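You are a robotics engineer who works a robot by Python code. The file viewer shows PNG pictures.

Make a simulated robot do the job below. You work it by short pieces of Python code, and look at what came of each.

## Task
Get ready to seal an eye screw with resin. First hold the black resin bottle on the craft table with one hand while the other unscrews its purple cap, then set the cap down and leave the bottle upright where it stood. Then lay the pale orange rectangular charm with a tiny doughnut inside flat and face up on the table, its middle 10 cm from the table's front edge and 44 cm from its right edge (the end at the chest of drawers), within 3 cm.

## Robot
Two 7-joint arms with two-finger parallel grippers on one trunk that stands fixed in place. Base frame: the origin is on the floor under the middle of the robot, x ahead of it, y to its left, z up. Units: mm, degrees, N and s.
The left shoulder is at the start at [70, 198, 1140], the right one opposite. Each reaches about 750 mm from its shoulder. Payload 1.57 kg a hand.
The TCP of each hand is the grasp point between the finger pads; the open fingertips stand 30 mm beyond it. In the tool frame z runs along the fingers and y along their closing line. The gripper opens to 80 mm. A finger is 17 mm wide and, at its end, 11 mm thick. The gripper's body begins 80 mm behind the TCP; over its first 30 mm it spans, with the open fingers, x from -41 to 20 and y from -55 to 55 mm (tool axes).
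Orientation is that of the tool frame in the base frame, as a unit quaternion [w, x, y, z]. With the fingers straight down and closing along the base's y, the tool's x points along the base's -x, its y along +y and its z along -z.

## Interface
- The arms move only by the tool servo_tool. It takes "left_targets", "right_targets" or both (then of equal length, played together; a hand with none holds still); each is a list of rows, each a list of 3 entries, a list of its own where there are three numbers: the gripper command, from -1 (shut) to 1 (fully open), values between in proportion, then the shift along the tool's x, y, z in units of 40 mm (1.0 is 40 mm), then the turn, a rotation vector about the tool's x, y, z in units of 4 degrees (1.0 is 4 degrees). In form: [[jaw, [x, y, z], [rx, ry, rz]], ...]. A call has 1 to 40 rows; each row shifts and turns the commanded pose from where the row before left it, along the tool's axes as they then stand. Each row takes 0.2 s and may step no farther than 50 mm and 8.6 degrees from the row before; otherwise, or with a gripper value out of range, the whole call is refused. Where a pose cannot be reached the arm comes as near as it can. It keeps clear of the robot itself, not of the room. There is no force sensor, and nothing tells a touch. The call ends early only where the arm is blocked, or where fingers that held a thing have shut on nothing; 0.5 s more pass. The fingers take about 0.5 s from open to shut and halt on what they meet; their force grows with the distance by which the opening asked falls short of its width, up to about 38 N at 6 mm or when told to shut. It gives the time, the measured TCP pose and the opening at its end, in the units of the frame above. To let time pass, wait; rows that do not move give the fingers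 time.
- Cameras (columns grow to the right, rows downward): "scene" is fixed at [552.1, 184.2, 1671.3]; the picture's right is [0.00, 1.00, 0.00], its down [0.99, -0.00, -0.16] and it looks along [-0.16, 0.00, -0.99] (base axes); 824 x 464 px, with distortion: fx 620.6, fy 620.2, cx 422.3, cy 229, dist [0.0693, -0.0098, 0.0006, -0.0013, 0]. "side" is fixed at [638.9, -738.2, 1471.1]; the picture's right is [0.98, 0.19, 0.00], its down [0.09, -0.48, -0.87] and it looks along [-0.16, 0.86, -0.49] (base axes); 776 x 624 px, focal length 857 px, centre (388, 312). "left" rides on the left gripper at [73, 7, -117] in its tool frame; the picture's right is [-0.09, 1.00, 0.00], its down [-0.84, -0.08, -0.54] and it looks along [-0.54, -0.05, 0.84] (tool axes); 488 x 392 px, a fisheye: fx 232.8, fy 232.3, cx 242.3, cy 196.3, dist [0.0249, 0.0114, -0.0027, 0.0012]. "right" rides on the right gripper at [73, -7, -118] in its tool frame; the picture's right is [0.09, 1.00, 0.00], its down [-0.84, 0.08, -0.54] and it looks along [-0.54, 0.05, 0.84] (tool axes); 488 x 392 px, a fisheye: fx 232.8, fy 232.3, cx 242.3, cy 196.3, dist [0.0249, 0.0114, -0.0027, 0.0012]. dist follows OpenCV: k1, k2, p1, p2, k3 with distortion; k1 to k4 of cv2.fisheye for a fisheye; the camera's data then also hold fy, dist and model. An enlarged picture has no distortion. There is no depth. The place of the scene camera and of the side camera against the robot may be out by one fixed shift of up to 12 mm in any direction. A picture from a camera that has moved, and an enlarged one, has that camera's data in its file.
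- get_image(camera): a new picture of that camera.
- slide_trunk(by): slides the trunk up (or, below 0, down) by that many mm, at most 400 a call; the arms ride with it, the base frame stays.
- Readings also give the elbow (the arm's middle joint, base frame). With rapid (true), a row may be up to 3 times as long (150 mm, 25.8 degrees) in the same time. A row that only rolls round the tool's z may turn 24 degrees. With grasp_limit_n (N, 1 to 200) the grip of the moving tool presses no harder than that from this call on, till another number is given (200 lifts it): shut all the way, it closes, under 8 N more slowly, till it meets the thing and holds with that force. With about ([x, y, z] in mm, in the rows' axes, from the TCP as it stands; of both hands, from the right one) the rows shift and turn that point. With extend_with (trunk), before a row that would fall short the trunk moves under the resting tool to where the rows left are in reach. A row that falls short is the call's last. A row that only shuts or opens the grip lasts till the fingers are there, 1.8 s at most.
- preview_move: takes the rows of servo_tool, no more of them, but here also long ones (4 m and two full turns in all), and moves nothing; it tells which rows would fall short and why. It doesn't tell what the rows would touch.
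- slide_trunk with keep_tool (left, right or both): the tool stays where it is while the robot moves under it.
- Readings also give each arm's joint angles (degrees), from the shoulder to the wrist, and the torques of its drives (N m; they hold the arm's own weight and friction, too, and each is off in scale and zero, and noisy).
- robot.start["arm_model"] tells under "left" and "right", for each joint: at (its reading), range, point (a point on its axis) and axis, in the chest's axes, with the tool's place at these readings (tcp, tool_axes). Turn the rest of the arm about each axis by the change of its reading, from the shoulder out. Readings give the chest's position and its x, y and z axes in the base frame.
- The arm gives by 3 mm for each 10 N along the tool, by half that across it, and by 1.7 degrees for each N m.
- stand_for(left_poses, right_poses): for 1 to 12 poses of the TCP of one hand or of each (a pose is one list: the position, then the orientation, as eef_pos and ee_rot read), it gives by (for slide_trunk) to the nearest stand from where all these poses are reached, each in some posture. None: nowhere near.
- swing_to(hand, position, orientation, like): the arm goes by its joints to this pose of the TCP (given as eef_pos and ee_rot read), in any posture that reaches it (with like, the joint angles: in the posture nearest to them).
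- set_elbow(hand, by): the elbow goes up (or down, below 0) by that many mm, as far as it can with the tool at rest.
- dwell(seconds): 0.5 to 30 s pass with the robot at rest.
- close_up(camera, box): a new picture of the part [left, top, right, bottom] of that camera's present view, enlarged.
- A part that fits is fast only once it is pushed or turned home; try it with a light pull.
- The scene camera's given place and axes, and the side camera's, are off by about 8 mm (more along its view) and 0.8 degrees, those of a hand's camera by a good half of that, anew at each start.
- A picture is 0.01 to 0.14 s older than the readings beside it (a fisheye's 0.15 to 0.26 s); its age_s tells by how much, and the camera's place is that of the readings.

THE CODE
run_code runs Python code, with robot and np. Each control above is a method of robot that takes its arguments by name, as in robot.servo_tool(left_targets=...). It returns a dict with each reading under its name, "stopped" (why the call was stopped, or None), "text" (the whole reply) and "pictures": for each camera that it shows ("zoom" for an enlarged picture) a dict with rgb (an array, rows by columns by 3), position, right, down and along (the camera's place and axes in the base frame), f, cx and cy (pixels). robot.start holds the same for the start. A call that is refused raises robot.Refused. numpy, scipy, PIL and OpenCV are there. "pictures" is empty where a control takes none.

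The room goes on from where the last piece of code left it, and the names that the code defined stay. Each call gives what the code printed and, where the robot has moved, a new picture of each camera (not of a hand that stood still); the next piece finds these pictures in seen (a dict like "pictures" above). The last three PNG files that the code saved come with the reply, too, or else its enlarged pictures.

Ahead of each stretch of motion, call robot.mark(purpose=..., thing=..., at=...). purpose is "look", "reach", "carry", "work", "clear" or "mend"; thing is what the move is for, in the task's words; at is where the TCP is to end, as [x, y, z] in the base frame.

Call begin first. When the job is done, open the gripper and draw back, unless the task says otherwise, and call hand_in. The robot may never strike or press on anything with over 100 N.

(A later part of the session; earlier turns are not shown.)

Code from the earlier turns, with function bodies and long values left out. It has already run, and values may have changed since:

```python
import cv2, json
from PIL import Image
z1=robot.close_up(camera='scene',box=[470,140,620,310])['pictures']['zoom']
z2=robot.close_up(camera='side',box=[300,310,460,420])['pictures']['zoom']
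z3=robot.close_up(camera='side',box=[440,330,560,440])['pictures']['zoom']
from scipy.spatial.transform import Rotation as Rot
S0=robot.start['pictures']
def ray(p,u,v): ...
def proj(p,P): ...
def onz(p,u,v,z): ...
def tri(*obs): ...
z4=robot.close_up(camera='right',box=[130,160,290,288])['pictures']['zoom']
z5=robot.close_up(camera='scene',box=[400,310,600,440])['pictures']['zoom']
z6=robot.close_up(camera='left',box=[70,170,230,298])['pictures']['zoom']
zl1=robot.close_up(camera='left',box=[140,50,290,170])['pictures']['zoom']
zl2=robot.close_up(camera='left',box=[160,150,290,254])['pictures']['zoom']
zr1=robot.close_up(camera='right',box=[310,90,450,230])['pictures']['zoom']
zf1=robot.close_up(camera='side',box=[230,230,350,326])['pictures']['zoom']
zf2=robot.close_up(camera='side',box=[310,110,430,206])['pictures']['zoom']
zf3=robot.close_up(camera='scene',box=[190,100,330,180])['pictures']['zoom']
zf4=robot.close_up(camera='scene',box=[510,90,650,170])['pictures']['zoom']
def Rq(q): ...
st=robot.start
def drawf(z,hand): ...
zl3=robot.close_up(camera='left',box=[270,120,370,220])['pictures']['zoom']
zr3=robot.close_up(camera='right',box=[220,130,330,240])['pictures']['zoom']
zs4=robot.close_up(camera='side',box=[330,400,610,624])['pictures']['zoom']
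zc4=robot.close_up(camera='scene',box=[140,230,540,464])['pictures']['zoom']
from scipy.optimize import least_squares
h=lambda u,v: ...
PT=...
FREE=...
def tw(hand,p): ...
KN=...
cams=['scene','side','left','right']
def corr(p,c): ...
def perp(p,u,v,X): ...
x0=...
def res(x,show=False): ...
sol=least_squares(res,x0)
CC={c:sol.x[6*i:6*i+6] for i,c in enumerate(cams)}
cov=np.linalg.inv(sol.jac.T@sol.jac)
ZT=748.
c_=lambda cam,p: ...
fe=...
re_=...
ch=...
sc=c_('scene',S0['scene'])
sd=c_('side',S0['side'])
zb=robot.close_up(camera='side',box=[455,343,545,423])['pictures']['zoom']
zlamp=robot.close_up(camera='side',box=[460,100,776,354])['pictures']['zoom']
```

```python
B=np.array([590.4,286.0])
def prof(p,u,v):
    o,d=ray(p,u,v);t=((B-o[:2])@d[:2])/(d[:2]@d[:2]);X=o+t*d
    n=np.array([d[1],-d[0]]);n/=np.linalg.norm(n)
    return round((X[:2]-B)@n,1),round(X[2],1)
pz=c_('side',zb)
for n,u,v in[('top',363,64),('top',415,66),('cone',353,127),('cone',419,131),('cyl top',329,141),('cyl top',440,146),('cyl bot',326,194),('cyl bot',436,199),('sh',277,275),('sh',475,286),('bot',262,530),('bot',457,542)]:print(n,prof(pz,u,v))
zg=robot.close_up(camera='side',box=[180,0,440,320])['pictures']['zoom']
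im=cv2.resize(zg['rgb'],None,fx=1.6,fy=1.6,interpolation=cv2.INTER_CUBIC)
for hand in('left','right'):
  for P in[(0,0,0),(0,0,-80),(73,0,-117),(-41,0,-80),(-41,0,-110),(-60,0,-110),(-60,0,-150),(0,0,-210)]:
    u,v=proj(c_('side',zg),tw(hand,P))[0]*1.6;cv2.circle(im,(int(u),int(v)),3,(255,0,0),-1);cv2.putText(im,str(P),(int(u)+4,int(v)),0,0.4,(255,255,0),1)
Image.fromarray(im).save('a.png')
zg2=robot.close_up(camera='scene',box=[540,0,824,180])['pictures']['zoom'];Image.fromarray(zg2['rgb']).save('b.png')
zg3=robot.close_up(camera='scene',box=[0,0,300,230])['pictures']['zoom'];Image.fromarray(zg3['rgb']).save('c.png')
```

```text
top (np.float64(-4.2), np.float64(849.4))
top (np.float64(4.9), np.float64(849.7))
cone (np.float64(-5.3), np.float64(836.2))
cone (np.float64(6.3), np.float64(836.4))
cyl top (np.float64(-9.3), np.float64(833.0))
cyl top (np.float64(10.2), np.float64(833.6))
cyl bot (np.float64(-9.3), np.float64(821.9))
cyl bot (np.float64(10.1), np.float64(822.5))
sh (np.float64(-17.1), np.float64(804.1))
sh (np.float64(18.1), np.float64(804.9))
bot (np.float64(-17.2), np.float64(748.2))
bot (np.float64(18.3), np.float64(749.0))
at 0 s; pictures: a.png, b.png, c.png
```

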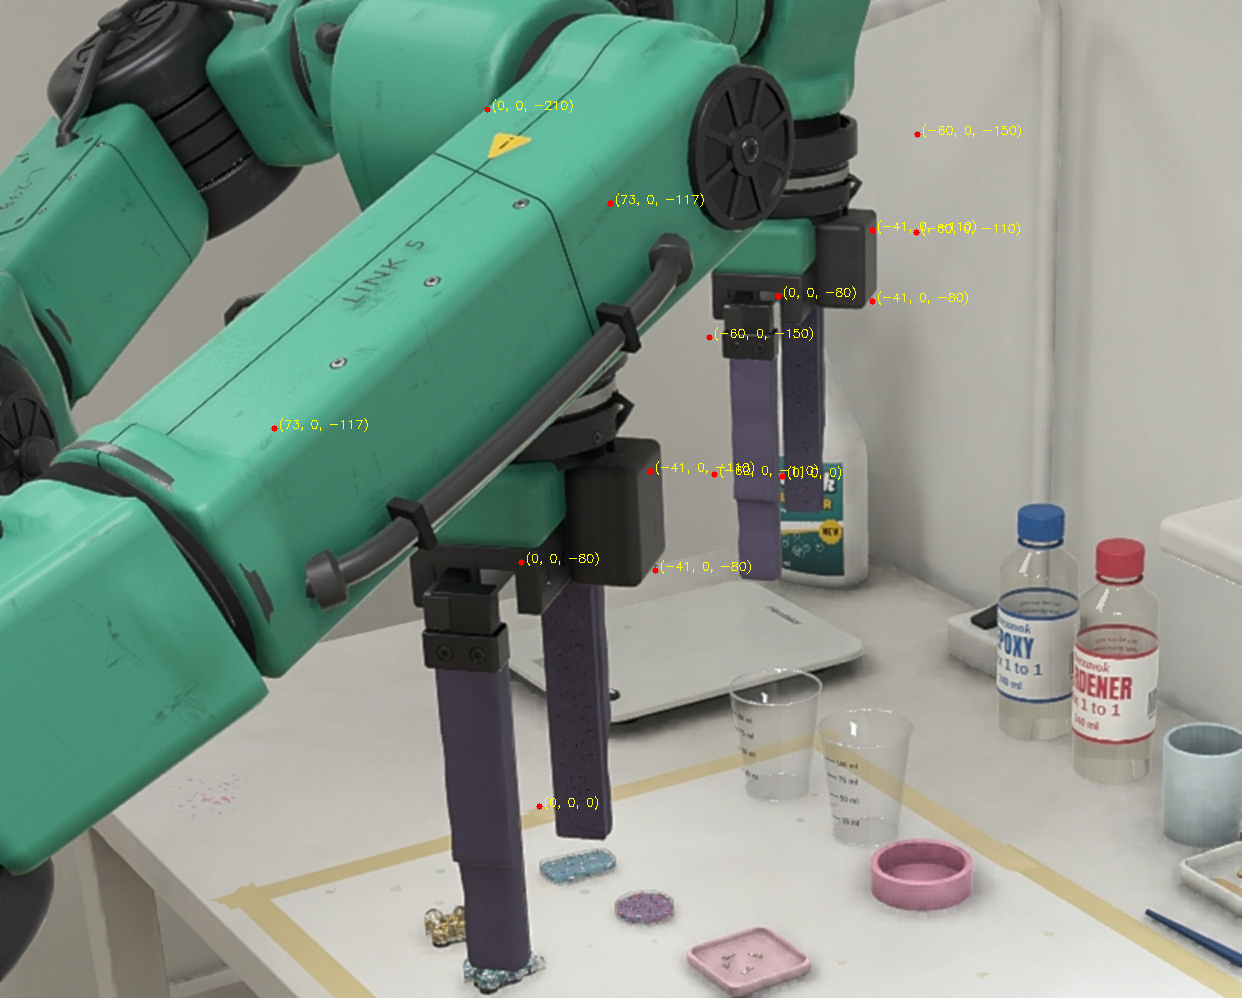

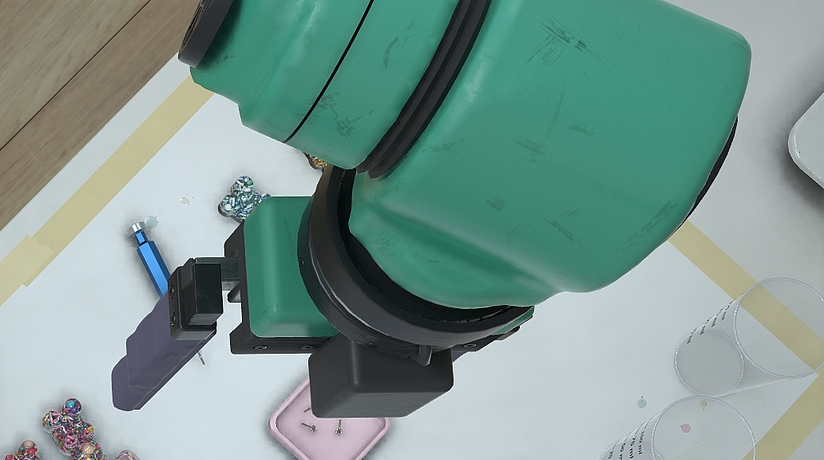

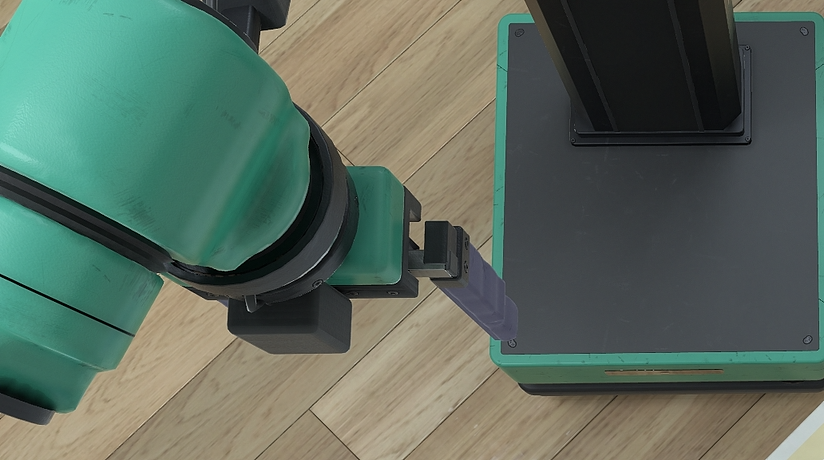

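```python
AM=st['arm_model']
def fk(hand,q,full=False):
    m=AM[hand];R=np.eye(3);t=np.zeros(3);pts=[];axs=[]
    for i in range(7):
        a=np.array(m['axis'][i]);a/=np.linalg.norm(a);p=np.array(m['point'][i])
        pts.append(R@p+t);axs.append(R@a)
        Ri=Rot.from_rotvec(a*np.radians(q[i]-m['at'][i])).as_matrix()
        t=t+R@(p-Ri@p);R=R@Ri
    out=(R@np.array(m['tcp'])+t,R@np.array(m['tool_axes']).T)
    return out+(np.array(pts),np.array(axs)) if full else out
for hand in('left','right'):
    q=list(AM[hand]['at'])
    o=[]
    for e in(2,10,15,20,25,30,40,50):
        q[3]=e;_,_,P,_=fk(hand,q,True);o.append((e,round(np.linalg.norm(P[5]-P[1]),1)))
    print(hand,o)
def qR(R):
    x,y,z,w=Rot.from_matrix(R).as_quat();return [float(w),float(x),float(y),float(z)]
def Rside(az,tilt):
    a,t=np.radians([az,tilt]);z=np.array([np.cos(a)*np.cos(t),np.sin(a)*np.cos(t),-np.sin(t)])
    x=np.array([np.cos(a)*np.sin(t),np.sin(a)*np.sin(t),np.cos(t)]);return np.stack([x,np.cross(z,x),z],1)
def Rdown(azx):
    a=np.radians(azx);x=np.array([np.cos(a),np.sin(a),0]);z=np.array([0,0,-1.]);return np.stack([x,np.cross(z,x),z],1)
for tilt in(15,20,25,30):
  for off in(8,15):
    Rr=Rside(43,tilt);pr=np.array([*B,778])-off*Rr[:,2]
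    r=robot.stand_for(left_poses=[[*B,853,*qR(Rdown(180))],[*B,888,*qR(Rdown(180))]],right_poses=[[*pr,*qR(Rr)]])
    print(tilt,off,r['text'])
```

```text
left [(2, np.float64(539.8)), (10, np.float64(545.1)), (15, np.float64(547.1)), (20, np.float64(548.0)), (25, np.float64(547.9)), (30, np.float64(546.8)), (40, np.float64(541.5)), (50, np.float64(532.0))]
right [(2, np.float64(537.9)), (10, np.float64(536.2)), (15, np.float64(533.8)), (20, np.float64(530.4)), (25, np.float64(526.0)), (30, np.float64(520.6)), (40, np.float64(506.9)), (50, np.float64(489.3))]
15 8 by: None
15 15 by: None
20 8 by: None
20 15 by: None
25 8 by: None
25 15 by: None
30 8 by: None
30 15 by: None
at 0 s; pictures: scene, side
```

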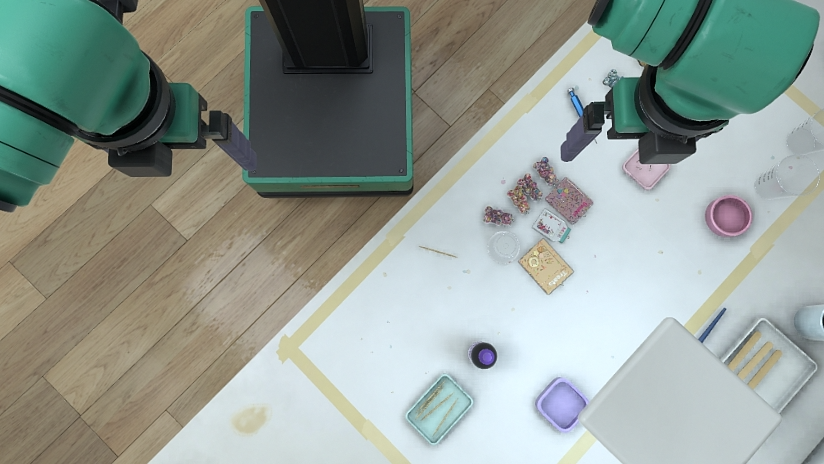

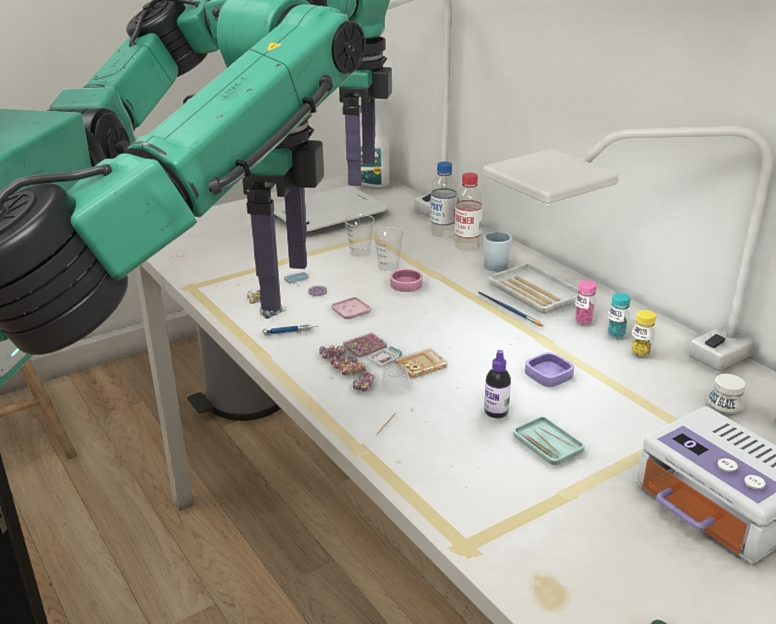

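```python
def sf(**k):
    r=robot.stand_for(**k);return r.get('by')
for az in(180,90,270,0):
    print('left',az,sf(left_poses=[[*B,853,*qR(Rdown(az))]]),sf(left_poses=[[*B,888,*qR(Rdown(az))]]))
for az in(35,43,50):
 for tilt in(10,20,30):
  off=12
  Rr=Rside(az,tilt);pr=np.array([*B,780])-off*Rr[:,2]
  print('right',az,tilt,sf(right_poses=[[*pr,*qR(Rr)]]))
```

```text
left 180 None None
left 90 None None
left 270 None None
left 0 None None
right 35 10 -300.0
right 35 20 -300.0
right 35 30 None
right 43 10 -300.0
right 43 20 -300.0
right 43 30 -200.0
right 50 10 -300.0
right 50 20 -300.0
right 50 30 None
at 0 s; pictures: scene, side
```

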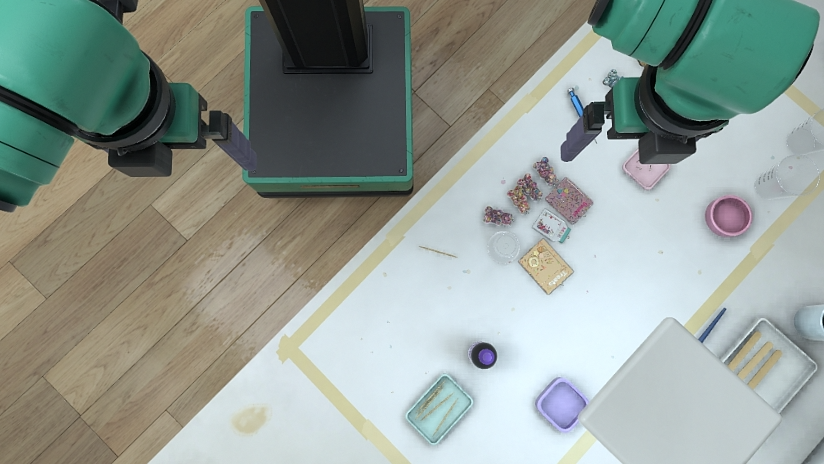

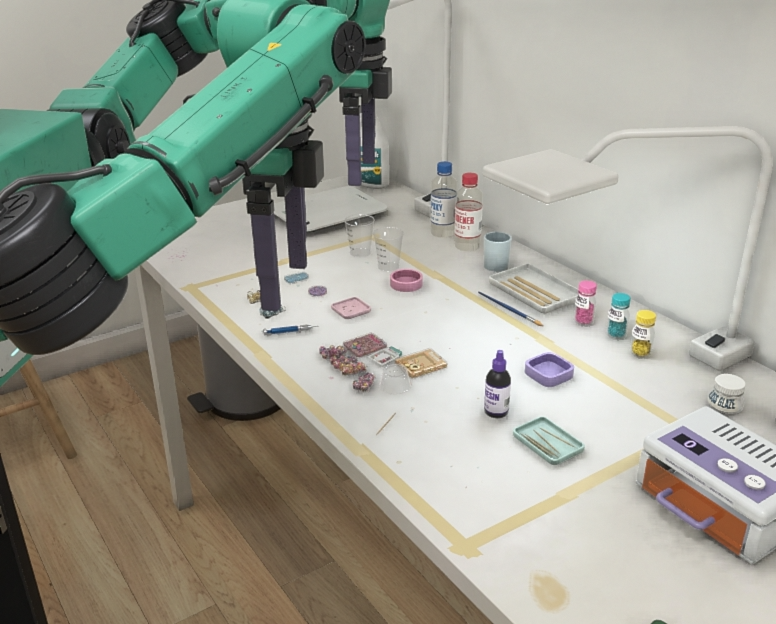

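```python
def rows_between(p0,R0,poses):
    rows=[];p,R=np.array(p0,float),R0
    for (p1,R1,g) in poses:
        p1=np.array(p1,float)
        rows.append([float(g),[float(a) for a in R.T@(p1-p)/40],[float(a) for a in np.degrees(Rot.from_matrix(R.T@R1).as_rotvec())/4]]);p,R=p1,R1
    return rows
def pose(hand,s=None):
    s=s or cur;return np.array(s[hand+'_eef_pos'],float),Rq(s[hand+'_ee_rot'])
cur=st
def lin(p0,R0,p1,R1,g,n=None,dp=30,da=6):
    p0=np.array(p0,float);p1=np.array(p1,float);rv=Rot.from_matrix(R0.T@R1).as_rotvec()
    n=n or max(1,int(np.ceil(max(np.linalg.norm(p1-p0)/dp,np.degrees(np.linalg.norm(rv))/da))))
    return [(p0+(p1-p0)*k/n,R0@Rot.from_rotvec(rv*k/n).as_matrix(),g) for k in range(1,n+1)]
p0,R0=pose('left')
for dz in(80,120,160,200,240):
    a=np.array([500,280,853+dz]);b=np.array([610,288,853+dz])
    ps=lin(p0,R0,a,Rdown(180),1,n=8)+lin(a,Rdown(180),b,Rdown(180),1,n=22)
    r=robot.preview_move(left_targets=rows_between(p0,R0,ps));print(dz,r['text'][:700],'\n')
```

```text
80 left hand would fall short: row 23, 24, 25, 26, 27, 28, 29, 30 (row 23: joint 1, 2 at its end (1 is at the shoulder); short by 7.0 mm and 0.0 degrees; another posture of the arm reaches the last pose; with extend_with the robot looks for a place from which the rows are in reach) 

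120 left hand would fall short: row 24, 25, 26, 27, 28, 29, 30 (row 24: joint 1, 2 at its end (1 is at the shoulder); short by 4.0 mm and 0.0 degrees; another posture of the arm reaches the last pose; with extend_with the robot looks for a place from which the rows are in reach) 

160 left hand would fall short: row 25, 26, 27, 28, 29, 30 (row 25: joint 1, 2 at its end (1 is at the shoulder); short by 8.0 mm and 0.0 degrees; the last pose is in reach with the trunk moved by 50.0 mm; with extend_with the robot looks for a place from which the rows are in reach) 

200 left hand would fall short: row 24, 25, 26, 27, 28, 29, 30 (row 24: joint 1, 2 at its end (1 is at the shoulder); short by 6.0 mm and 0.0 degrees; the last pose is in reach with the trunk moved by 50.0 mm; with extend_with the robot looks for a place from which the rows are in reach) 

240 left hand would fall short: row 22, 23, 24, 25, 26, 27, 28, 29, 30 (row 22: joint 1, 2 at its end (1 is at the shoulder); short by 5.0 mm and 0.0 degrees; the last pose is in reach with the trunk moved by 100.0 mm; with extend_with the robot looks for a place from which the rows are in reach)
at 0 s; pictures: scene, side
```

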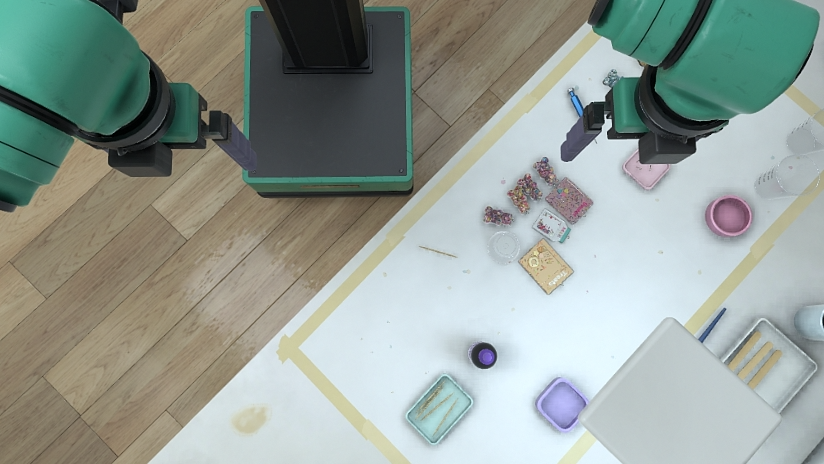

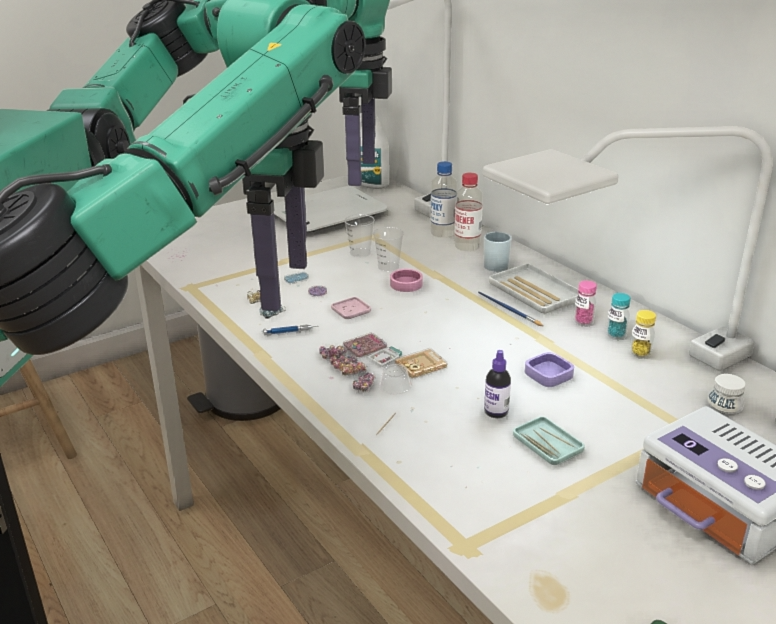

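```python
CH0=np.array(st['chest position']);CA=np.array(st['chest axes']).T
OFF={hd:np.array(st[hd+'_eef_pos'])-(CH0+CA@np.array(AM[hd]['tcp'])) for hd in('left','right')};print(OFF)
def fkw(hand,q,by):
    p,R,P,A=fk(hand,q,True);c=CH0+[0,0,by]+OFF[hand]
    return c+CA@p,CA@R,c+P@CA.T,A@CA.T
def ik(hand,p,R,by,q0,w=0.002):
    rg=np.array(AM[hand]['range']);q0=np.clip(np.array(q0,float),rg[:,0]+1.1,rg[:,1]-1.1)
    def f(q):
        a,b,_,_=fkw(hand,q,by);return np.concatenate([a-p,200*Rot.from_matrix(b.T@R).as_rotvec(),w*(q-q0)])
    s=least_squares(f,q0,bounds=(rg[:,0]+1,rg[:,1]-1),max_nfev=80);return s.x,np.linalg.norm(s.fun[:6])
np.set_printoptions(suppress=True,linewidth=160)
for by in(-120,-150,-180):
    print('by',by)
    for q3 in(0,45,90,130):
      for z in(853,885):
        q,e=ik('left',np.array([*B,z]),Rdown(180),by,[90,20,q3,40,180-q3,-100,0]);_,_,P,A=fkw('left',q,by)
        print(' L',z,q.round(0),round(e,1),P[3].round(0))
    for tilt in(15,25):
      for q3 in(-90,-30):
        Rr=Rside(43,tilt);pr=np.array([*B,780])-12*Rr[:,2]
        q,e=ik('right',pr,Rr,by,[80,-10,q3,40,-77,30,-100]);_,_,P,A=fkw('right',q,by)
        print(' R',tilt,q.round(0),round(e,1),P[3].round(0))
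```

```text
{'left': array([ 3.07314,  0.71184, -1.97366]), 'right': array([ 2.45682,  1.17792, -1.42758])}
by -120
 L 853 [  84.   31.  -67.   55.   74. -103.   21.] 0.0 [ 299.  307. 1006.]
 L 885 [  89.   30.  -68.   52.   75. -106.   20.] 0.0 [ 302.  302. 1023.]
 L 853 [  75.   23.  -42.   52.   51. -111.   15.] 0.0 [307. 280. 976.]
 L 885 [  80.   22.  -43.   49.   52. -114.   14.] 0.0 [311. 276. 996.]
 L 853 [  72.   16.  -27.   48.   34. -114.    9.] 0.0 [313. 256. 968.]
 L 885 [  80.   22.  -42.   49.   50. -114.   14.] 0.0 [312. 274. 995.]
 L 853 [ 82. -13. 146.   3. 163. -87.  18.] 176.8 [314. 159. 959.]
 L 885 [ 85. -13. 146.   3. 163. -91.  14.] 179.4 [317. 159. 975.]
 R 15 [ 57. -21. -85.  26. -60.  -9. -58.] 0.0 [261. -81. 900.]
 R 15 [  51.  -22.  -46.   32. -155.    8.   -1.] 0.0 [259. -85. 894.]
 R 25 [  65.  -20. -100.   40.    8.  -21. -105.] 0.0 [275. -87. 920.]
 R 25 [  64.  -22.  -63.   28. -143.   20.   11.] 0.0 [277. -80. 931.]
by -150
 L 853 [  88.   30.  -67.   53.   75. -106.   20.] 0.0 [302. 302. 991.]
 L 885 [  94.   28.  -70.   48.   78. -108.   19.] 0.0 [ 305.  293. 1012.]
 L 853 [  79.   22.  -43.   49.   52. -114.   14.] 0.0 [311. 276. 965.]
 L 885 [  87.   23.  -50.   46.   59. -114.   15.] 0.0 [312. 276. 992.]
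 L 853 [  79.   21.  -41.   49.   50. -114.   14.] 0.0 [312. 274. 963.]
 L 885 [  87.   23.  -50.   46.   59. -114.   15.] 0.0 [312. 276. 992.]
 L 853 [ 85. -13. 146.   3. 163. -91.  14.] 179.3 [317. 159. 944.]
 L 885 [ 89. -13. 146.   3. 163. -94.  11.] 181.1 [319. 160. 960.]
 R 15 [ 59. -17. -89.  40. -27. -17. -86.] 0.0 [271. -97. 871.]
 R 15 [  48.  -22.  -39.   42. -160.   16.   -5.] 0.0 [253. -87. 853.]
 R 25 [  78.  -17. -115.   48.   16.  -22.  -90.] 0.0 [296. -99. 931.]
 R 25 [  62.  -20.  -56.   37. -150.   27.   11.] 0.0 [280. -89. 898.]
by -180
 L 853 [  93.   28.  -70.   48.   77. -108.   19.] 0.0 [305. 294. 981.]
 L 885 [  99.   24.  -73.   41.   79. -110.   16.] 0.0 [ 307.  278. 1004.]
 L 853 [  86.   23.  -50.   46.   58. -114.   15.] 0.0 [312. 276. 960.]
 L 885 [  94.   21.  -56.   38.   63. -114.   13.] 0.0 [313. 266. 990.]
 L 853 [  86.   23.  -50.   46.   58. -114.   15.] 0.0 [312. 276. 960.]
 L 885 [  94.   21.  -56.   38.   63. -114.   13.] 0.0 [313. 266. 990.]
 L 853 [ 88. -13. 146.   3. 163. -94.  11.] 181.0 [319. 159. 929.]
 L 885 [ 92. -12. 146.   3. 163. -97.   8.] 182.1 [321. 160. 944.]
 R 15 [ 64. -14. -92.  49. -14. -22. -93.] 0.0 [ 284. -109.  856.]
 R 15 [  48.  -22.  -36.   48. -163.   23.   -4.] 0.0 [254. -88. 823.]
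 R 25 [  87.  -19. -101.   36. -116.   20.   35.] 0.0 [299. -90. 941.]
 R 25 [  62.  -20.  -49.   42. -153.   33.    8.] 0.0 [281. -91. 866.]
at 0 s; pictures: none, as the robot has not moved
```

```python
BY=-160
def lampd(P):
    u=((P[0]+P[1])-981)/2**.5;v=((P[0]-P[1])-198)/2**.5
    return np.linalg.norm([max(-u,u-134,0),max(abs(v)-67,0),max(1042-P[2],P[2]-1062,0)])
qs=np.array(AM['left']['at'])
for tgt,az in(((520,285,905),10),((560,286,900),5)):
    q,e=ik('left',np.array(tgt,float),Rdown(az),BY,[90,40,-70,70,80,-107,-150]);print(q.round(0),e)
    for s in np.linspace(0,1,9):
        p,R,P,A=fkw('left',qs+(q-qs)*s,BY);cam=p+R@[73,7,-117]
        print('  ',p.round(0),R[:,2].round(2),'wr',P[5].round(0),round(lampd(P[5])),round(lampd(cam)))
p0,R0=pose('right')
for az in(45,52,60):
    Rr=Rside(az,25);pr=np.array([*B,779])-10*Rr[:,2];hd=np.array([np.cos(np.radians(az)),np.sin(np.radians(az)),0])
    pre=pr-65*hd+[0,0,15];up=np.array([0,0,-BY])
    ps=lin(p0,R0,pre+up,Rr,1)+lin(pre+up,Rr,pr+up,Rr,1,n=6)
    r=robot.preview_move(right_targets=rows_between(p0,R0,ps));print(az,len(ps),r['text'][:400])
    for q0 in([78,-10,-100,48,0,-22,-90],[62,-20,-56,37,-150,27,11]):
      for pp in(pre,pr):
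        q,e=ik('right',pp,Rr,BY,q0);_,_,P,A=fkw('right',q,BY);print('   ',q.round(0),round(e,1),P[3].round(0),P[5].round(0),A[5].round(2))
```

```text
[  93.   48.  -69.   83.   89. -114. -134.] 5.3931713394802795e-05
   [379. 392. 926.] [ 0.  0. -1.] wr [ 378.  392. 1136.] 186 240
   [377. 416. 909.] [ 0.03 -0.1  -0.99] wr [ 371.  436. 1118.] 180 238
   [384. 424. 887.] [ 0.04 -0.19 -0.98] wr [ 375.  463. 1093.] 172 232
   [399. 416. 866.] [ 0.04 -0.26 -0.97] wr [ 392.  470. 1069.] 154 213
   [422. 396. 852.] [ 0.02 -0.3  -0.95] wr [ 418.  459. 1052.] 125 179
   [448. 368. 848.] [-0.01 -0.3  -0.95] wr [ 450.  431. 1048.] 92 133
   [475. 338. 855.] [-0.03 -0.25 -0.97] wr [ 482.  390. 1058.] 78 93
   [499. 309. 874.] [-0.03 -0.15 -0.99] wr [ 506.  340. 1081.] 98 71
   [520. 285. 905.] [-0.  0. -1.] wr [ 520.  285. 1115.] 135 72
[  94.   37.  -69.   65.   83. -113. -148.] 2.3165427567648353e-05
   [379. 392. 926.] [ 0.  0. -1.] wr [ 378.  392. 1136.] 186 240
   [382. 424. 907.] [ 0.05 -0.12 -0.99] wr [ 372.  449. 1116.] 179 237
   [393. 437. 880.] [ 0.07 -0.23 -0.97] wr [ 378.  485. 1084.] 172 234
   [413. 431. 852.] [ 0.06 -0.31 -0.95] wr [ 400.  497. 1051.] 154 220
   [442. 409. 832.] [ 0.04 -0.36 -0.93] wr [ 435.  485. 1028.] 118 190
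   [475. 377. 825.] [-0.   -0.36 -0.93] wr [ 476.  452. 1021.] 71 149
   [507. 342. 833.] [-0.04 -0.3  -0.95] wr [ 515.  405. 1034.] 44 115
   [536. 310. 858.] [-0.04 -0.18 -0.98] wr [ 545.  347. 1064.] 63 77
   [560. 286. 900.] [-0.  0. -1.] wr [ 560.  286. 1110.] 107 64
45 30 every row is in reach
    [  81.    2. -108.   81.   10.  -34.  -92.] 0.0 [ 318. -178.  931.] [403.  99. 887.] [0.33 0.27 0.91]
    [  78.  -16. -111.   49.   18.  -21.  -98.] 0.0 [ 297. -102.  920.] [449. 145. 872.] [0.39 0.2  0.9 ]
    [  47.   -6.  -49.   73. -157.   45.   10.] 0.0 [ 265. -148.  825.] [403.  99. 887.] [-0.75  0.65 -0.15]
    [  63.  -20.  -55.   35. -143.   26.    3.] 0.0 [281. -89. 890.] [449. 145. 872.] [-0.72  0.69 -0.05]
52 29 every row is in reach
    [  84.    4. -111.   79.   10.  -22.  -92.] 0.0 [ 321. -189.  944.] [428.  78. 887.] [0.28 0.31 0.91]
    [  81.  -15. -116.   47.   21.  -10.  -98.] 0.0 [ 302. -107.  929.] [468. 129. 872.] [0.36 0.25 0.9 ]
    [  57.    0.  -60.   67. -135.   36.    3.] 0.0 [ 290. -174.  856.] [428.  78. 887.] [-0.8   0.59 -0.05]
    [  61.  -21.  -48.   29. -124.   25.  -27.] 0.0 [278. -87. 885.] [468. 129. 872.] [-0.58  0.7   0.41]
60 28 every row is in reach
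    [  87.    5. -115.   73.    7.   -7.  -90.] 0.0 [ 322. -194.  953.] [458.  57. 887.] [0.2  0.37 0.91]
    [  84.  -16. -120.   47.   47.   -1. -120.] 0.0 [ 303. -106.  939.] [491. 113. 872.] [0.62 0.06 0.78]
    [  57.   -0.  -58.   59. -113.   34.  -24.] 0.0 [ 289. -173.  855.] [458.  57. 887.] [-0.71  0.61  0.37]
    [ 67. -22. -69.  18. -73.  23. -58.] 0.0 [280. -79. 900.] [491. 113. 872.] [-0.27  0.57  0.77]
at 0 s; pictures: scene, side
```

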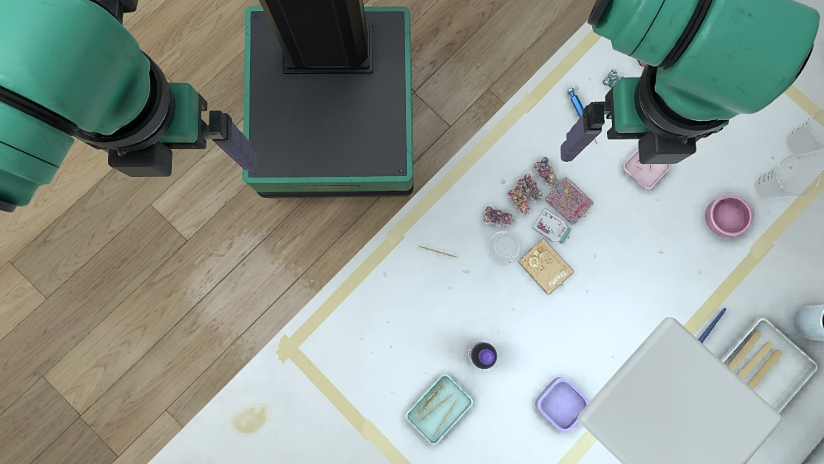

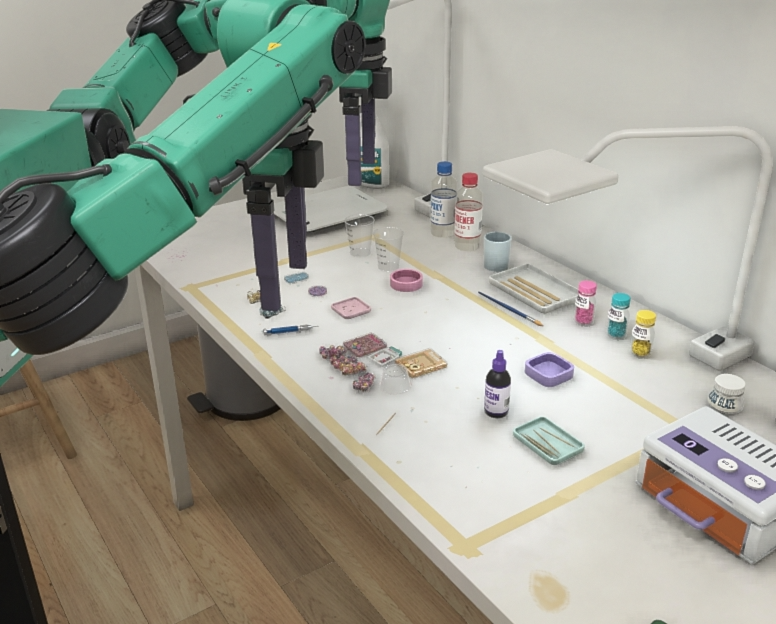

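```python
def show(r):
    global cur
    cur={**cur,**{k:v for k,v in r.items() if k not in('pictures',)}}
    print('stopped',r.get('stopped'));print(r['text'])
tg=np.array([520,278,900-BY],float)
q,e=ik('left',tg,Rdown(5),0,[100,48,-80,83,95,-105,-138]);print(q.round(0),e)
worst=999
for s in np.linspace(0,1,21):
    p,R,P,A=fkw('left',qs+(q-qs)*s,0)
    worst=min(worst,*[lampd(p+R@np.array(a)) for a in[(73,7,-117),(0,55,-80),(0,-55,-80),(-41,0,-80),(0,52,30),(0,-52,30)]])
print('lamp clearance',worst);assert worst>35 and e<1
robot.mark(purpose='reach',thing='purple cap',at=[520,278,900])
show(robot.swing_to(hand='left',position=tg.tolist(),orientation=qR(Rdown(5)),like=q.tolist()))
assert np.linalg.norm(pose('left')[0]-tg)<10
show(robot.slide_trunk(by=BY))
```

```text
[ 101.   49.  -80.   84.   96. -108. -138.] 3.544813481505411e-06
lamp clearance 49.09549828801834
stopped None
clock: 3.8
left_eef_pos: [520.0, 278.1, 1060.1]
left_ee_rot: [-0.001, 0.999, 0.043, 0.0]
left_grip_width: 80.1
left_joint angles: [98.5, 49.0, -76.8, 84.5, 93.8, -109.9, -138.2]
left_joint torques: [12.24, 0.13, 5.8, -0.78, -0.76, -0.15, 0.13]
left_elbow: [251.9, 369.3, 1174.8]
right_eef_pos: [390.1, -8.2, 1111.5]
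right_ee_rot: [0.0, 0.0, 1.0, -0.002]
right_grip_width: 80.1
right_joint angles: [107.0, 20.7, -77.2, 81.0, -76.4, 110.6, -115.5]
right_joint torques: [9.9, 0.26, 4.12, -3.13, 0.86, 0.03, 0.07]
right_elbow: [298.7, -259.1, 1216.9]
trunk travel left (down, up): [-713.0, 227.0]
chest position: [4.1, 0.6, 1138.1]
chest axes: [[1.0, 0.0, -0.003], [0.0, 1.0, -0.0009], [0.003, 0.0009, 1.0]]
stopped None
clock: 6.4
left_eef_pos: [519.7, 279.3, 900.9]
left_ee_rot: [-0.001, 0.999, 0.043, 0.0]
left_grip_width: 80.1
left_joint angles: [98.0, 48.9, -76.2, 84.5, 93.5, -110.1, -138.2]
left_joint torques: [11.27, 0.23, 5.43, -0.56, -0.89, -0.03, 0.1]
left_elbow: [252.2, 369.1, 1014.7]
right_eef_pos: [391.0, -8.5, 951.7]
right_ee_rot: [0.001, -0.001, 1.0, -0.001]
right_grip_width: 80.1
right_joint angles: [106.5, 20.6, -76.6, 81.0, -76.9, 110.9, -115.4]
right_joint torques: [9.47, 0.71, 3.81, -2.94, 0.77, -0.06, 0.07]
right_elbow: [299.6, -260.8, 1055.7]
trunk travel left (down, up): [-553.0, 387.0]
chest position: [1.7, 0.4, 980.4]
chest axes: [[1.0, 0.0, -0.0027], [0.0, 1.0, -0.0007], [0.0027, 0.0007, 1.0]]
at 6 s; pictures: scene, right, left, side
```

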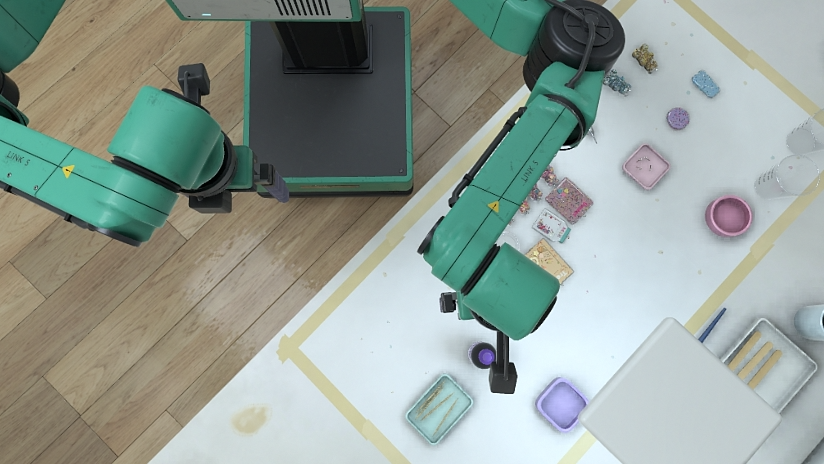

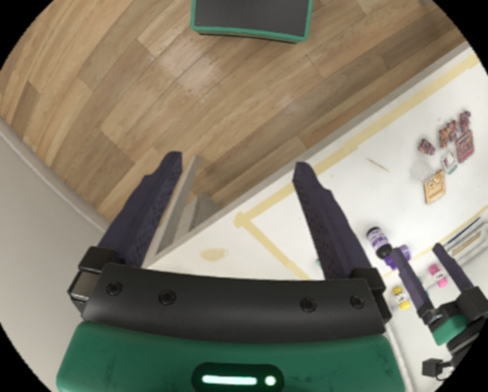

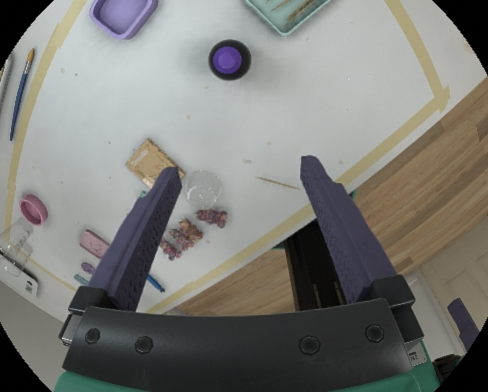

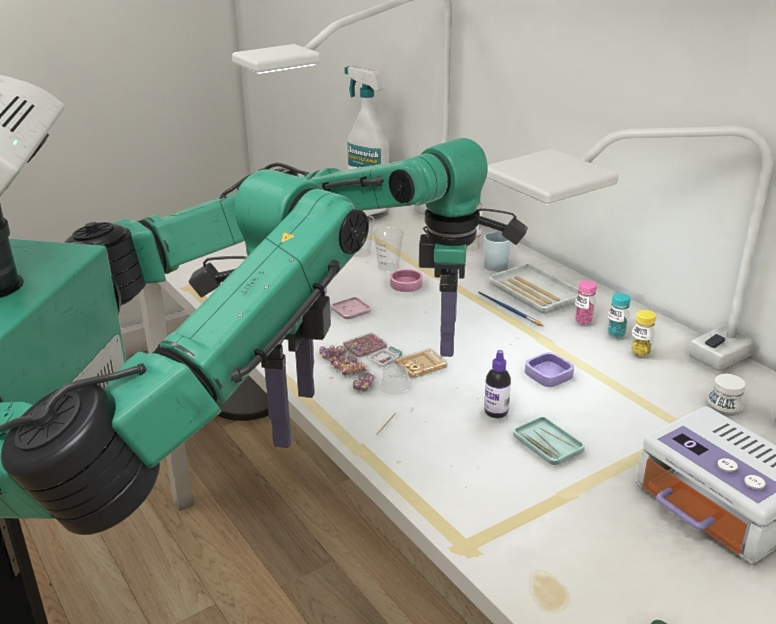

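```python
def ch_(hand,p,s=None):
    R0=Rq(st[hand+'_ee_rot']);R=pose(hand,s)[1];M=R@R0.T
    return corr(p,np.concatenate([M@CC[hand][:3],M@CC[hand][3:]]))
def circ(im,p,c,r,z,col=(255,0,0),n=24,k=1):
    a=np.linspace(0,2*np.pi,n,endpoint=False)
    for u,v in proj(p,np.stack([c[0]+r*np.cos(a),c[1]+r*np.sin(a),z+0*a],1)):
        cv2.circle(im,(int(round(u*k)),int(round(v*k))),1,col,-1)
za=robot.close_up(camera='left',box=[170,20,310,200])['pictures']['zoom'];pa=ch_('left',za)
im=cv2.resize(za['rgb'],None,fx=2,fy=2,interpolation=cv2.INTER_CUBIC)
circ(im,pa,B,4.5,849.5,k=2);circ(im,pa,B,9.75,833.3,k=2);circ(im,pa,B,17.7,804,k=2)
for P in[(562,315.5),(495.2,245.2),(451.1,260)]:circ(im,pa,P,3,748,k=2,n=8)
Image.fromarray(im).save('a.png')
zw=robot.close_up(camera='side',box=[380,120,630,370])['pictures']['zoom'];im=zw['rgb'].copy();p,R=pose('left')
for P in[(8.5,40,30),(-8.5,40,30),(73,7,-117),(95,7,-130),(73,7,-155),(40,0,-210),(0,0,-250)]:
    u,v=proj(c_('side',zw),p+R@P)[0];cv2.circle(im,(int(u),int(v)),2,(255,0,0),-1)
Image.fromarray(im).save('b.png')
for u,v in[(556,300),(545,322),(530,337),(520,339)]:
    for z in(1110,1130):
        X=onz(sc,u,v,z);print((X-p).round(0),round((X-p)[:2].sum()/2**.5))
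print('lamp underside',[ (lambda o,d:(o+d*((345-o[1])/d[1])).round(0))(*ray(c_('side',zlamp),215,256))])
```

```text
[  8.  37. 209.] 32
[  8.  33. 229.] 29
[ 27.  27. 209.] 38
[ 27.  22. 229.] 35
[ 40.  13. 209.] 37
[ 39.   9. 229.] 34
[ 41.   4. 209.] 32
[ 41.   0. 229.] 29
lamp underside [array([ 637.,  345., 1045.])]
at 6 s; pictures: a.png, b.png
```

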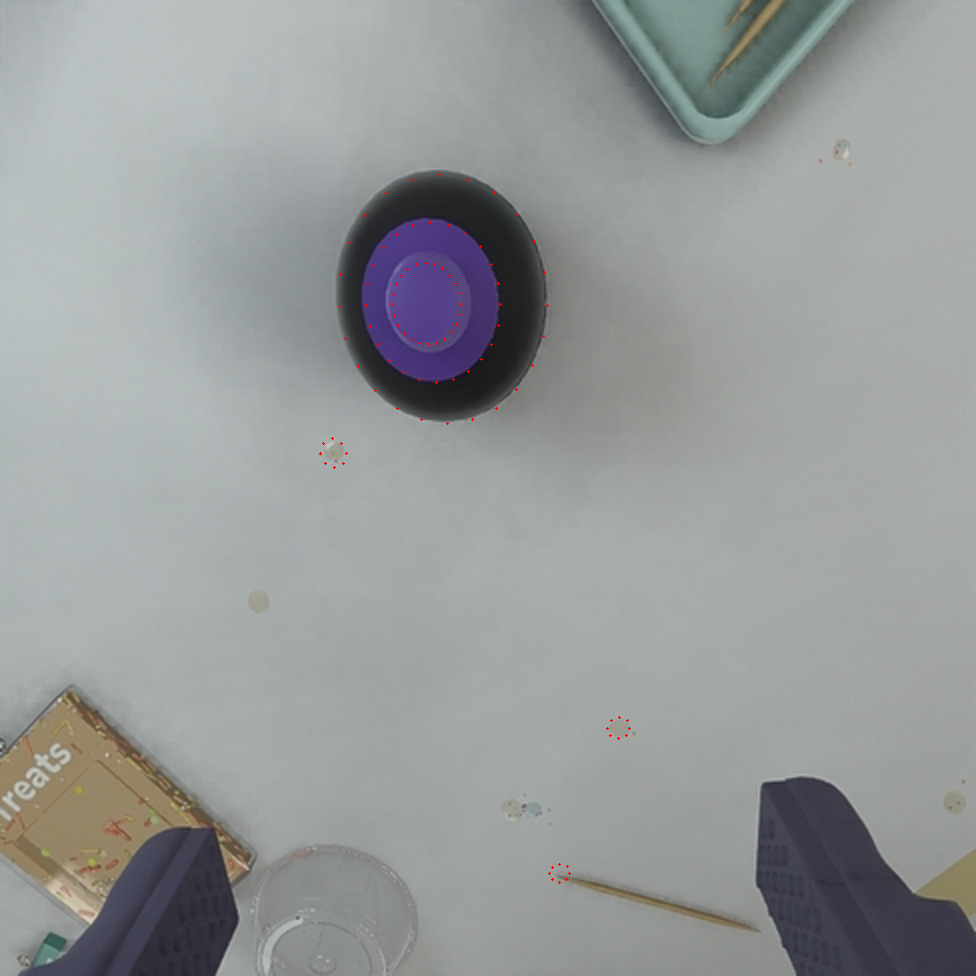

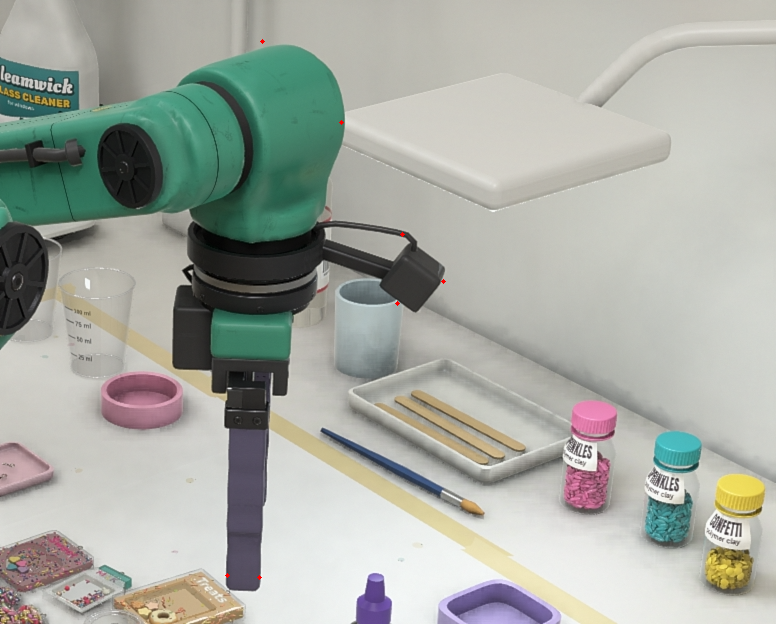

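```python
G=lambda w:w/40-1
def ease(n,r=0.25):
    t=(np.arange(n)+.5)/n;v=np.minimum(1,np.minimum(t,1-t)/r);return np.cumsum(v)/v.sum()
def bez(P,s):
    P=[np.array(a,float) for a in P]
    while len(P)>1:P=[a+(b-a)*s for a,b in zip(P,P[1:])]
    return P[0]
def curve(P,R0,R1,w0,w1,n,re=1.0):
    rv=Rot.from_matrix(R0.T@R1).as_rotvec()
    return [(bez(P,s),R0@Rot.from_rotvec(rv*min(1,s/re)).as_matrix(),G(w1 if k>=n//4 else w0)) for k,s in enumerate(ease(n))]
AZ=47
Rr=Rside(AZ,25);pr=np.array([*B,779])-10*Rr[:,2];hd=np.array([np.cos(np.radians(AZ)),np.sin(np.radians(AZ)),0])
pre=pr-55*hd+[0,0,10]
p0,R0=pose('right');pl,Rl=pose('left')
PR=curve([p0,pre-70*hd+[0,0,45],pre],R0,Rr,80,62,32,0.97)
capP=np.array([*B,856.])
PL=curve([pl,[*B,895],capP],Rl,Rdown(-3),80,44,18);PL+=[PL[-1]]*14
rr,rl=rows_between(p0,R0,PR),rows_between(pl,Rl,PL)
print('low',min((p+R@np.array(a))[2] for p,R,_ in PR for a in[(95,0,-130),(-8,52,30),(-8,-52,30),(-41,0,-80)]))
r=robot.preview_move(left_targets=rl,right_targets=rr);print(r['text'])
if 'every row is in reach' in r['text']:
    robot.mark(purpose='reach',thing='black resin bottle',at=pr.tolist())
    show(robot.servo_tool(left_targets=rl,right_targets=rr));print(pre,capP)
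```

```text
low 773.2971724688928
every row is in reach
stopped None
clock: 13.8
left_eef_pos: [591.9, 284.8, 853.6]
left_ee_rot: [0.002, 1.0, -0.027, -0.001]
left_grip_width: 44.0
left_joint angles: [96.9, 30.5, -82.9, 50.5, 88.1, -101.8, -162.7]
left_joint torques: [14.39, -0.04, 3.98, -0.5, -0.83, -0.11, 0.1]
left_elbow: [297.4, 300.1, 1009.4]
right_eef_pos: [544.0, 238.4, 792.9]
right_ee_rot: [-0.215, 0.773, 0.335, 0.494]
right_grip_width: 62.3
right_joint angles: [82.5, -0.6, -91.4, 66.4, -138.0, 28.3, 46.9]
right_joint torques: [11.65, -0.87, 5.06, -0.93, 0.37, -0.46, 0.11]
right_elbow: [316.6, -164.9, 946.9]
left joints allow a turn about the tool's z of: [10.0, -330.0]
right joints allow a turn about the tool's z of: [160.0, -130.0]
trunk travel left (down, up): [-553.0, 387.0]
chest position: [4.0, 1.2, 977.9]
chest axes: [[1.0, 0.0, -0.0034], [0.0, 1.0, -0.0011], [0.0034, 0.0011, 1.0]]
[546.70908595 239.14723086 793.22618262] [590.4 286.  856. ]
at 14 s; pictures: scene, right, left, side
```

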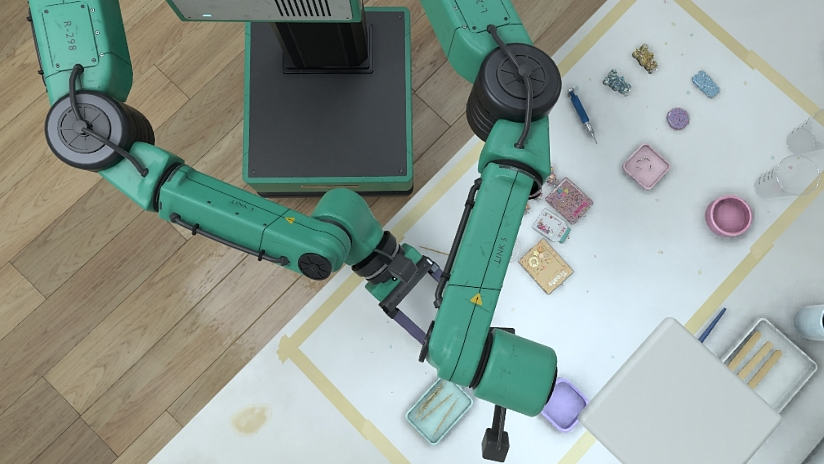

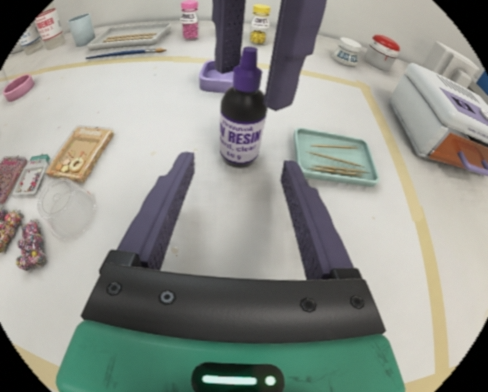

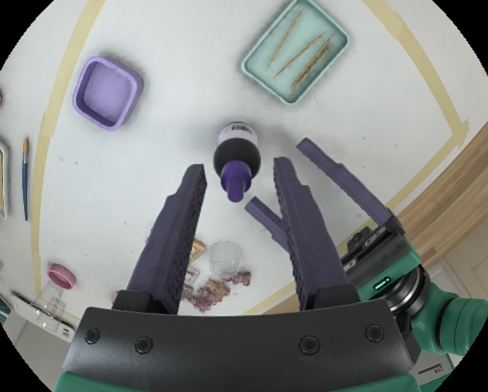

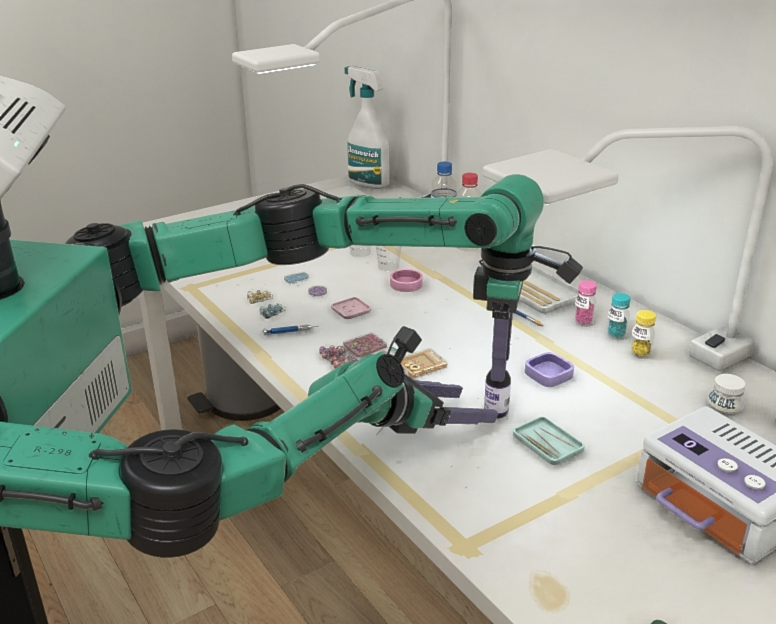

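```python
def bott(z,p,k=2,c=None,dz=0):
    c=B if c is None else c
    im=cv2.resize(z['rgb'],None,fx=k,fy=k,interpolation=cv2.INTER_CUBIC)
    for r_,zz in((4.5,849.5+dz),(9.75,833.3+dz),(9.75,822.2+dz),(17.7,804),(17.7,749)):circ(im,p,c,r_,zz,k=k)
    return im
za=robot.close_up(camera='left',box=[175,105,305,235])['pictures']['zoom'];Image.fromarray(bott(za,ch_('left',za))).save('a.png')
zb2=robot.close_up(camera='right',box=[165,30,315,190])['pictures']['zoom'];Image.fromarray(bott(zb2,ch_('right',zb2))).save('b.png')
```

```text
at 14 s; pictures: a.png, b.png
```

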